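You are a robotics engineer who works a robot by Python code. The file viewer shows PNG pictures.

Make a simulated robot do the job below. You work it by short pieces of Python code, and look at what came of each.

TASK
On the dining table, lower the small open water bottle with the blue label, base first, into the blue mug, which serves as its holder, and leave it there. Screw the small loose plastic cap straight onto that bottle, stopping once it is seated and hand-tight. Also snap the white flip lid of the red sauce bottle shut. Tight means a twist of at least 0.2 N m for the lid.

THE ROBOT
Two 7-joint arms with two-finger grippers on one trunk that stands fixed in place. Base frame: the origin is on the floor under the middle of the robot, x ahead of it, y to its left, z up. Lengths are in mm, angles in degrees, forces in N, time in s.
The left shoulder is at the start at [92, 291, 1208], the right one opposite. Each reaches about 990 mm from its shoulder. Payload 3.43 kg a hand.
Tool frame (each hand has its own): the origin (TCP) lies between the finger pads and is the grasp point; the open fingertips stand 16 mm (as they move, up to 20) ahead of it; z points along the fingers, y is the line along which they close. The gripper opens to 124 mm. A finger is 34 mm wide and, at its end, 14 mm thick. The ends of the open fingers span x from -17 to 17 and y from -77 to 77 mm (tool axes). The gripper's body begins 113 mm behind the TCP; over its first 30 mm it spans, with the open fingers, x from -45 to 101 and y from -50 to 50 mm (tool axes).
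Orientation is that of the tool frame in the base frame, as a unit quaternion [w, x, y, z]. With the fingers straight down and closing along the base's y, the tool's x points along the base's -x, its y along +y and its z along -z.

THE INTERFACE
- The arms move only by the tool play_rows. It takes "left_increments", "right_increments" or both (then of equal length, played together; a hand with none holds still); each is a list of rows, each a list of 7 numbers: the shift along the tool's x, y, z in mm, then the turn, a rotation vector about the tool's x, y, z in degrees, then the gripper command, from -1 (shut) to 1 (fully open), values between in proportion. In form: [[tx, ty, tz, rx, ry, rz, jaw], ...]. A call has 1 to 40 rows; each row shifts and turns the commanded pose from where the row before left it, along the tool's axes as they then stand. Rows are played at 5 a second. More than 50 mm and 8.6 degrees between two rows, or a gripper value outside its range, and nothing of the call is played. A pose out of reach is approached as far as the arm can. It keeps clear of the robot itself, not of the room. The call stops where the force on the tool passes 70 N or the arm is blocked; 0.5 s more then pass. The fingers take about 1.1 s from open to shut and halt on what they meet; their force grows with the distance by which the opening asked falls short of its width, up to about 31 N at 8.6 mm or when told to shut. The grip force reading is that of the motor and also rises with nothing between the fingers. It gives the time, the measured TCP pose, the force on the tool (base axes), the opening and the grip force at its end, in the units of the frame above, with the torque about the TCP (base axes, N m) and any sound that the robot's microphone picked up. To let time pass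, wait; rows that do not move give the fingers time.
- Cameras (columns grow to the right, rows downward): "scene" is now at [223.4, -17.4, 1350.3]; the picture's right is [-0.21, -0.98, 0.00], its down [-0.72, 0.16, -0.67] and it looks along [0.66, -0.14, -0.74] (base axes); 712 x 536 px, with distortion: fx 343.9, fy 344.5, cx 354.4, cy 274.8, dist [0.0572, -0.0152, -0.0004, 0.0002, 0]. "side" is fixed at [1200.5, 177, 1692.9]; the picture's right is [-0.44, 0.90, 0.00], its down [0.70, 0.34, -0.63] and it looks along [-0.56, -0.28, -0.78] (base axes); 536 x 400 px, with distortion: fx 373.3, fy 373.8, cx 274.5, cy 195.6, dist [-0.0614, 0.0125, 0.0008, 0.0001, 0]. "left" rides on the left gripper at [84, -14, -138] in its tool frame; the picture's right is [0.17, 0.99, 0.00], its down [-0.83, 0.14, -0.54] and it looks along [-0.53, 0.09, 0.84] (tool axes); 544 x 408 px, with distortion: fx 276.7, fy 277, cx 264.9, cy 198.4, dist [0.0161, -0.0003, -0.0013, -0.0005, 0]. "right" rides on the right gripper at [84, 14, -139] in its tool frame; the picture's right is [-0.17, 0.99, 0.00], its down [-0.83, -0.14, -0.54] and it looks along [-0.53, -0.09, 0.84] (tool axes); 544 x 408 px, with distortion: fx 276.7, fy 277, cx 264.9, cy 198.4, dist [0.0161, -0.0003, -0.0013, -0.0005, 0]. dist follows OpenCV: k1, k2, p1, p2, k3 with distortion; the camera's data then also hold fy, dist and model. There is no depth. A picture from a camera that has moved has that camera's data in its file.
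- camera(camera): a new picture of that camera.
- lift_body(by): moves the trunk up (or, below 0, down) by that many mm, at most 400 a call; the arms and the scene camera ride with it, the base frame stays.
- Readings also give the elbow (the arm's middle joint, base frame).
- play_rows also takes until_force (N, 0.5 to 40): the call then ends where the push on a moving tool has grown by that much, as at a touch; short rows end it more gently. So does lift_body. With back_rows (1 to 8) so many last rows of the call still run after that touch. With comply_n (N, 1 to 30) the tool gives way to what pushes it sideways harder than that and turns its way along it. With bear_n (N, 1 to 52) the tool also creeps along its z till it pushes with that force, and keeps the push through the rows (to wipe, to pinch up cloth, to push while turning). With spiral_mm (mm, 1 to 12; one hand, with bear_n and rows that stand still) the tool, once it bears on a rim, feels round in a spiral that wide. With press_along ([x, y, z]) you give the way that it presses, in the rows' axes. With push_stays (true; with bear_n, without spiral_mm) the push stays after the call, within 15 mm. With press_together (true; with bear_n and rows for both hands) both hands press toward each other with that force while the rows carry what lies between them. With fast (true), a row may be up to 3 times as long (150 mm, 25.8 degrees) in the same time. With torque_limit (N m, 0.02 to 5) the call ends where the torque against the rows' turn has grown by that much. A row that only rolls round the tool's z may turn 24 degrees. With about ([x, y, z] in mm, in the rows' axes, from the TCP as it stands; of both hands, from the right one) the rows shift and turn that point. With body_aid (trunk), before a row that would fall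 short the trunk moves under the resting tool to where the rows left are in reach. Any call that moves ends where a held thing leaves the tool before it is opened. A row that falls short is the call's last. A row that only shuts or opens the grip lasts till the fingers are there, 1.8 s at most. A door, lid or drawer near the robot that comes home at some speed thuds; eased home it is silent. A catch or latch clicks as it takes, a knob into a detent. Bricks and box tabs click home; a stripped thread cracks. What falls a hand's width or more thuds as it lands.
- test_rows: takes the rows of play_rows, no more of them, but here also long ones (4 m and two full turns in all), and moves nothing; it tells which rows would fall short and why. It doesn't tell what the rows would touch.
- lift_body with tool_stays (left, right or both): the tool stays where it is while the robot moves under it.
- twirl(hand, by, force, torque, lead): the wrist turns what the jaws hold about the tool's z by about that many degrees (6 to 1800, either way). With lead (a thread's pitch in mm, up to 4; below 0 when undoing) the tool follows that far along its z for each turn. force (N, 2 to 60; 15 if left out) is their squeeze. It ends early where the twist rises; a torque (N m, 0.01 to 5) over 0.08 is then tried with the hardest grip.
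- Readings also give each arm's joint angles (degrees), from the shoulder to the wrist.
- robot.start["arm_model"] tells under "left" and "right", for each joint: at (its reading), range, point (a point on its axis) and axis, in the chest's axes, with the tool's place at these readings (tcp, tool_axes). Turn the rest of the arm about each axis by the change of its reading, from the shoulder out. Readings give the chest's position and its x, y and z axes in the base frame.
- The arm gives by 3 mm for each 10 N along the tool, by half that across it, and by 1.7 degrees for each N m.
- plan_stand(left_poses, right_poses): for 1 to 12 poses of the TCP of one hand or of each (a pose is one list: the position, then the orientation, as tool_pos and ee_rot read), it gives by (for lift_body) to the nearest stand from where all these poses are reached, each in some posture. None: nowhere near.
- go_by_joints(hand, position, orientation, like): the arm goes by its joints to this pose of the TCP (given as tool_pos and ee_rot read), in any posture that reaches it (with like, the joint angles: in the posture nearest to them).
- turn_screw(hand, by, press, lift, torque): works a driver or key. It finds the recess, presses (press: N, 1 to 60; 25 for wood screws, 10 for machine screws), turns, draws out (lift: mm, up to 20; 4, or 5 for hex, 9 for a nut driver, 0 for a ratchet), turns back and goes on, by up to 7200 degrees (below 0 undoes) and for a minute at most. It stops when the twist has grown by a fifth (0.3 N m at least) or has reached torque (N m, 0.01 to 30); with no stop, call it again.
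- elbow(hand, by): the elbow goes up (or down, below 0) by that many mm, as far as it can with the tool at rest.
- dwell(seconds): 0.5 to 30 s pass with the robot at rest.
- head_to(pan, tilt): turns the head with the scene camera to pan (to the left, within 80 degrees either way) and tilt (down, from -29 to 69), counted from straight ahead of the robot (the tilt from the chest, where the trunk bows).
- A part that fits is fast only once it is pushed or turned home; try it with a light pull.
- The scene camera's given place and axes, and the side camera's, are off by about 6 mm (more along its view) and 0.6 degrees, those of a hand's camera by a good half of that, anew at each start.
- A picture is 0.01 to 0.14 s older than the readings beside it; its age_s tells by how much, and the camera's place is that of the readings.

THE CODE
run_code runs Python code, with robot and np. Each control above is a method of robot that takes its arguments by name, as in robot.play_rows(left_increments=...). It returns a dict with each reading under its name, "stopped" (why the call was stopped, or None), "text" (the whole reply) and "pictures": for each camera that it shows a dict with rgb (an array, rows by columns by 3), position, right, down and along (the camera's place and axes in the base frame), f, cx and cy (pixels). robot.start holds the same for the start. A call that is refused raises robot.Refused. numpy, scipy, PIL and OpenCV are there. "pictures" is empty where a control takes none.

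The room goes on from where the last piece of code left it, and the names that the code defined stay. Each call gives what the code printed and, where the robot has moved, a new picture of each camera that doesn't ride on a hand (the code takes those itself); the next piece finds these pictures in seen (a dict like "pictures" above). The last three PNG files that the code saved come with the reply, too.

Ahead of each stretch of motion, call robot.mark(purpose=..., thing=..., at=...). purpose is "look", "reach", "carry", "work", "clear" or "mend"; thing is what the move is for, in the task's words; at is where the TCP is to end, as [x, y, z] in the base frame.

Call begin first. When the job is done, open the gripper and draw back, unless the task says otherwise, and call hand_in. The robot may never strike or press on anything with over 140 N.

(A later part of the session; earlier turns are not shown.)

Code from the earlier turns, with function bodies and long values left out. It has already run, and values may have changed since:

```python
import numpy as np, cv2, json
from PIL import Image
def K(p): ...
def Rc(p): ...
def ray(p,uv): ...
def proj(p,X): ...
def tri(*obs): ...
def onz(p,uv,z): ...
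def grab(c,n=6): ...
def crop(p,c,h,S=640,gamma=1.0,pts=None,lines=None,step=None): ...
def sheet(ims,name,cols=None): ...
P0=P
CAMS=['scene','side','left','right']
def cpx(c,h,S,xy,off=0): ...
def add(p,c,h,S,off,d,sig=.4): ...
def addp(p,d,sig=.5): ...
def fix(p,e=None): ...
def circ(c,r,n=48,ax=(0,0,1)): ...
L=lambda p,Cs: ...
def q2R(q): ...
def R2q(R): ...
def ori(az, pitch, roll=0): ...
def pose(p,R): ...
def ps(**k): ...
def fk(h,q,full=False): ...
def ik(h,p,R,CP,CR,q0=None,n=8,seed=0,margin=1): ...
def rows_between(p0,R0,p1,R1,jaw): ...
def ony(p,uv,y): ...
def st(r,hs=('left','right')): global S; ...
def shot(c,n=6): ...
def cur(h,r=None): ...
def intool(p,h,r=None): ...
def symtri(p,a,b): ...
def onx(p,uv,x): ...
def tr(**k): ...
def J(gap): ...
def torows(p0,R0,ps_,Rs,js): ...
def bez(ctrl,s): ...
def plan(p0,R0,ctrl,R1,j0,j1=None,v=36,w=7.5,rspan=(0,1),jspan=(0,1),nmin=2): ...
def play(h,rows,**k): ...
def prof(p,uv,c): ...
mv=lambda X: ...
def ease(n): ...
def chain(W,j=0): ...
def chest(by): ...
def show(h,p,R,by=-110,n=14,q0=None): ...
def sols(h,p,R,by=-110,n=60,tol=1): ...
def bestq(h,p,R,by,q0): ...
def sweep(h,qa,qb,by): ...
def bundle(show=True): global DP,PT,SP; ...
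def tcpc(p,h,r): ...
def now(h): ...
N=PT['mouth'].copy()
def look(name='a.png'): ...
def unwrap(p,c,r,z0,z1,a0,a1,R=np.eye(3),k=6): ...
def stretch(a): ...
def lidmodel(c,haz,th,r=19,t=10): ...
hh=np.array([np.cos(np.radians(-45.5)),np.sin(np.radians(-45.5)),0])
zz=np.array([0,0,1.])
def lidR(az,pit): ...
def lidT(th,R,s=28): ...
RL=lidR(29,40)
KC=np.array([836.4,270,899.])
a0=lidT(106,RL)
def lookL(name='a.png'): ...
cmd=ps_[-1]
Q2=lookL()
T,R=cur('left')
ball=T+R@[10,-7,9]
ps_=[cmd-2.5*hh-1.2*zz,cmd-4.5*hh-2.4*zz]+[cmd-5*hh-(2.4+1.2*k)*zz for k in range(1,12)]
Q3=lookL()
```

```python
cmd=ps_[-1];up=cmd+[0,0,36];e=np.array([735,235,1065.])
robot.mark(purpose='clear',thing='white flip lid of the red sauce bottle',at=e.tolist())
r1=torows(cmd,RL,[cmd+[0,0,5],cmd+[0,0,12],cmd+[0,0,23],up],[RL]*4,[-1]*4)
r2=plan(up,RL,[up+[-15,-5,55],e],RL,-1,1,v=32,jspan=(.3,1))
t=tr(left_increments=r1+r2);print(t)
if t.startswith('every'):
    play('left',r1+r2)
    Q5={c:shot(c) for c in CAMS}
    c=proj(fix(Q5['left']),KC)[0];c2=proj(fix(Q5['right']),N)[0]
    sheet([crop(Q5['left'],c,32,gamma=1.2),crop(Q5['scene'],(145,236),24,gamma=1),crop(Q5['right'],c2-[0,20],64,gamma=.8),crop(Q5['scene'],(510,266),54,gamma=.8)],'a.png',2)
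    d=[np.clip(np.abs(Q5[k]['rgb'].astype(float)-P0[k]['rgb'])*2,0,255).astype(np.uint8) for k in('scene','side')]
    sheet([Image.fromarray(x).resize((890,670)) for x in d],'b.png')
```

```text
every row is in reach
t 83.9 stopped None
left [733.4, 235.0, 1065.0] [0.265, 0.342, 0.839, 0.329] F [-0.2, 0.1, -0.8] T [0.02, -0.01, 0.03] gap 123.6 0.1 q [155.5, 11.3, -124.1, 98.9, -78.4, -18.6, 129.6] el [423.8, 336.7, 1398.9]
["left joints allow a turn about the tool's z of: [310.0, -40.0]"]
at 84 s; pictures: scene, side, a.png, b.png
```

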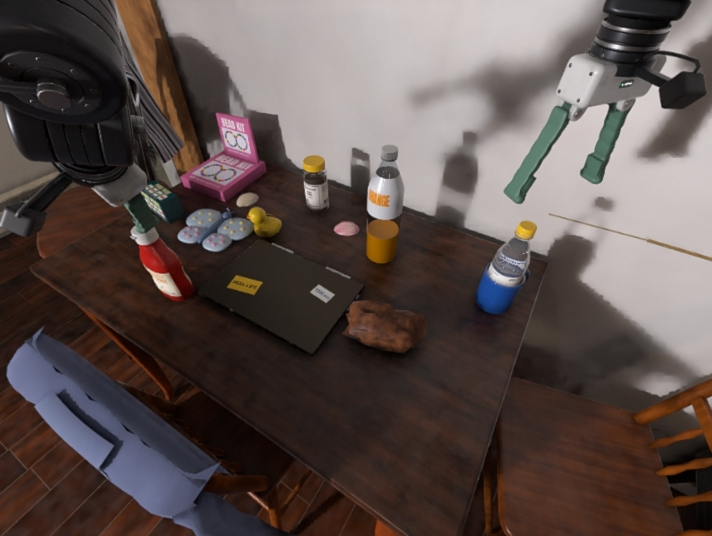

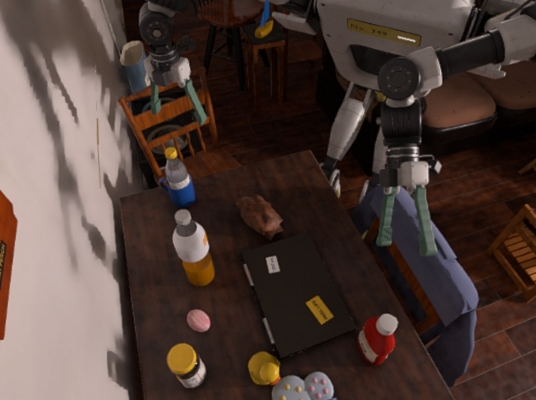

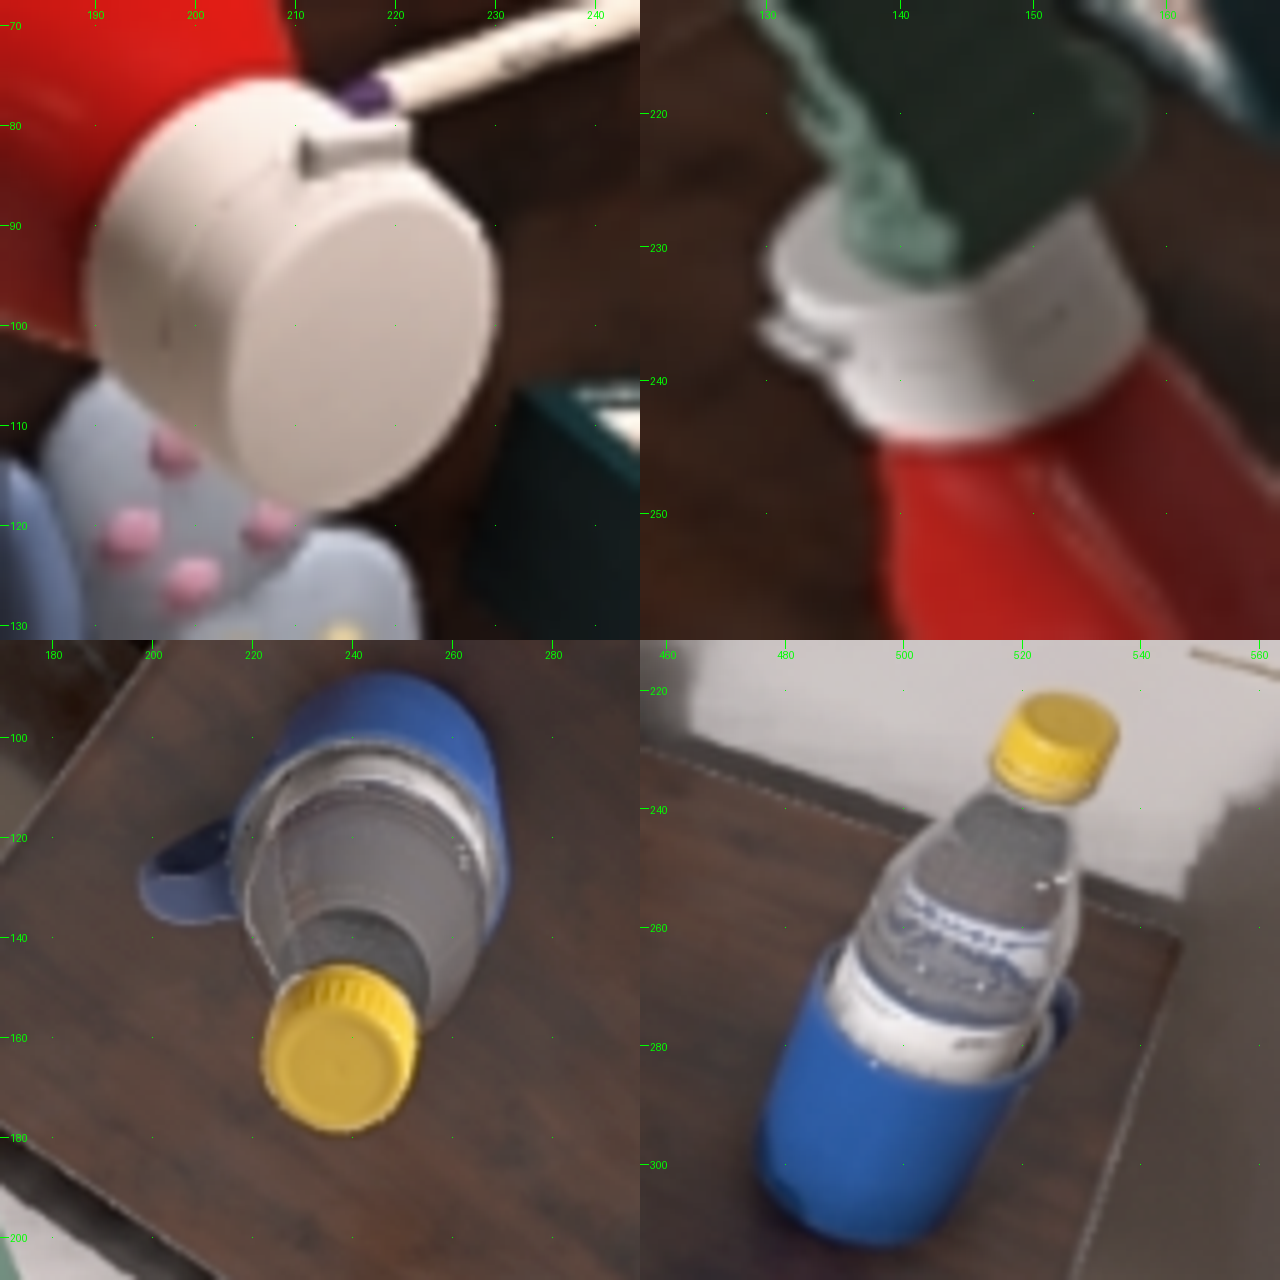

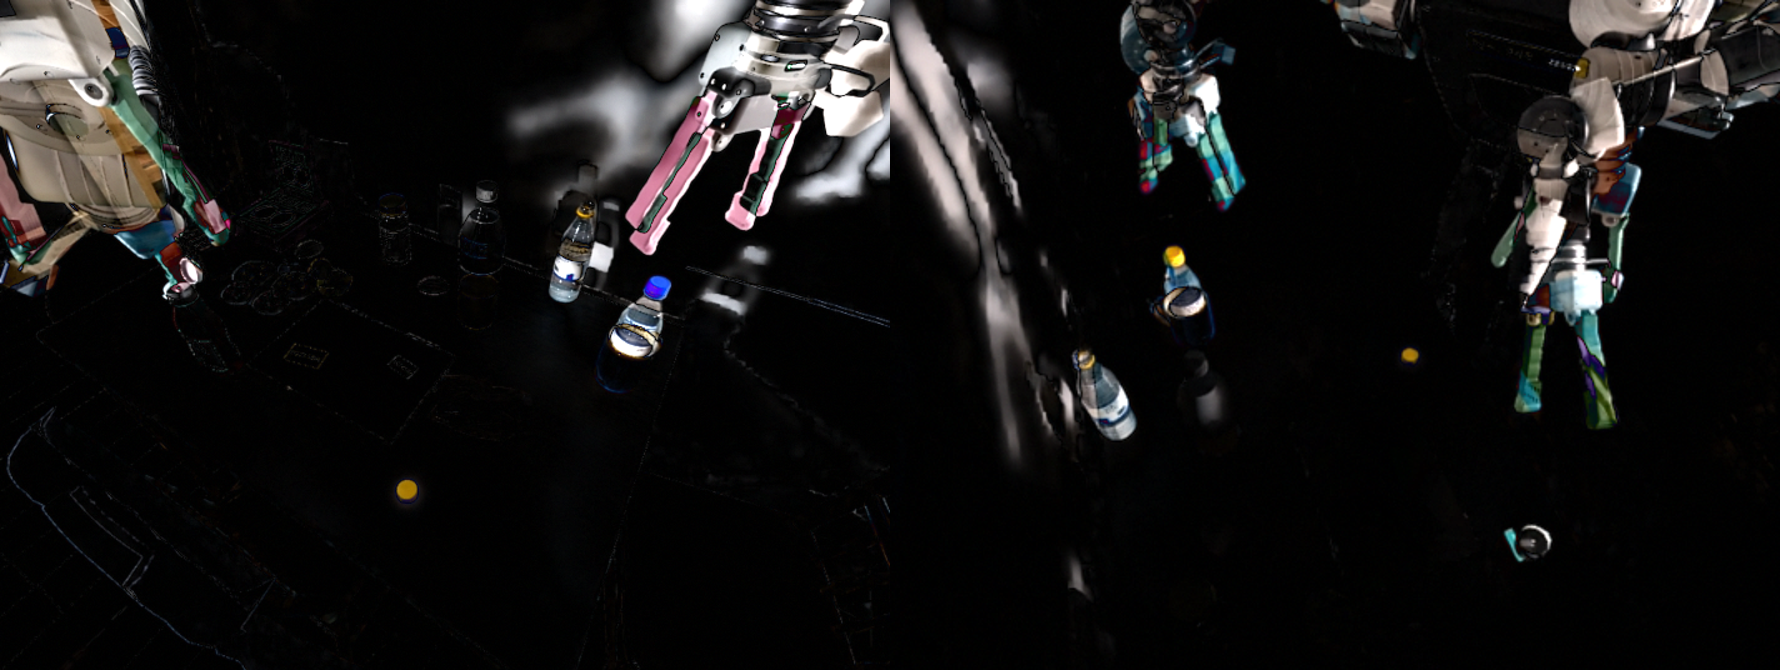

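Request:
hand_in()

```text
Handed in.
```

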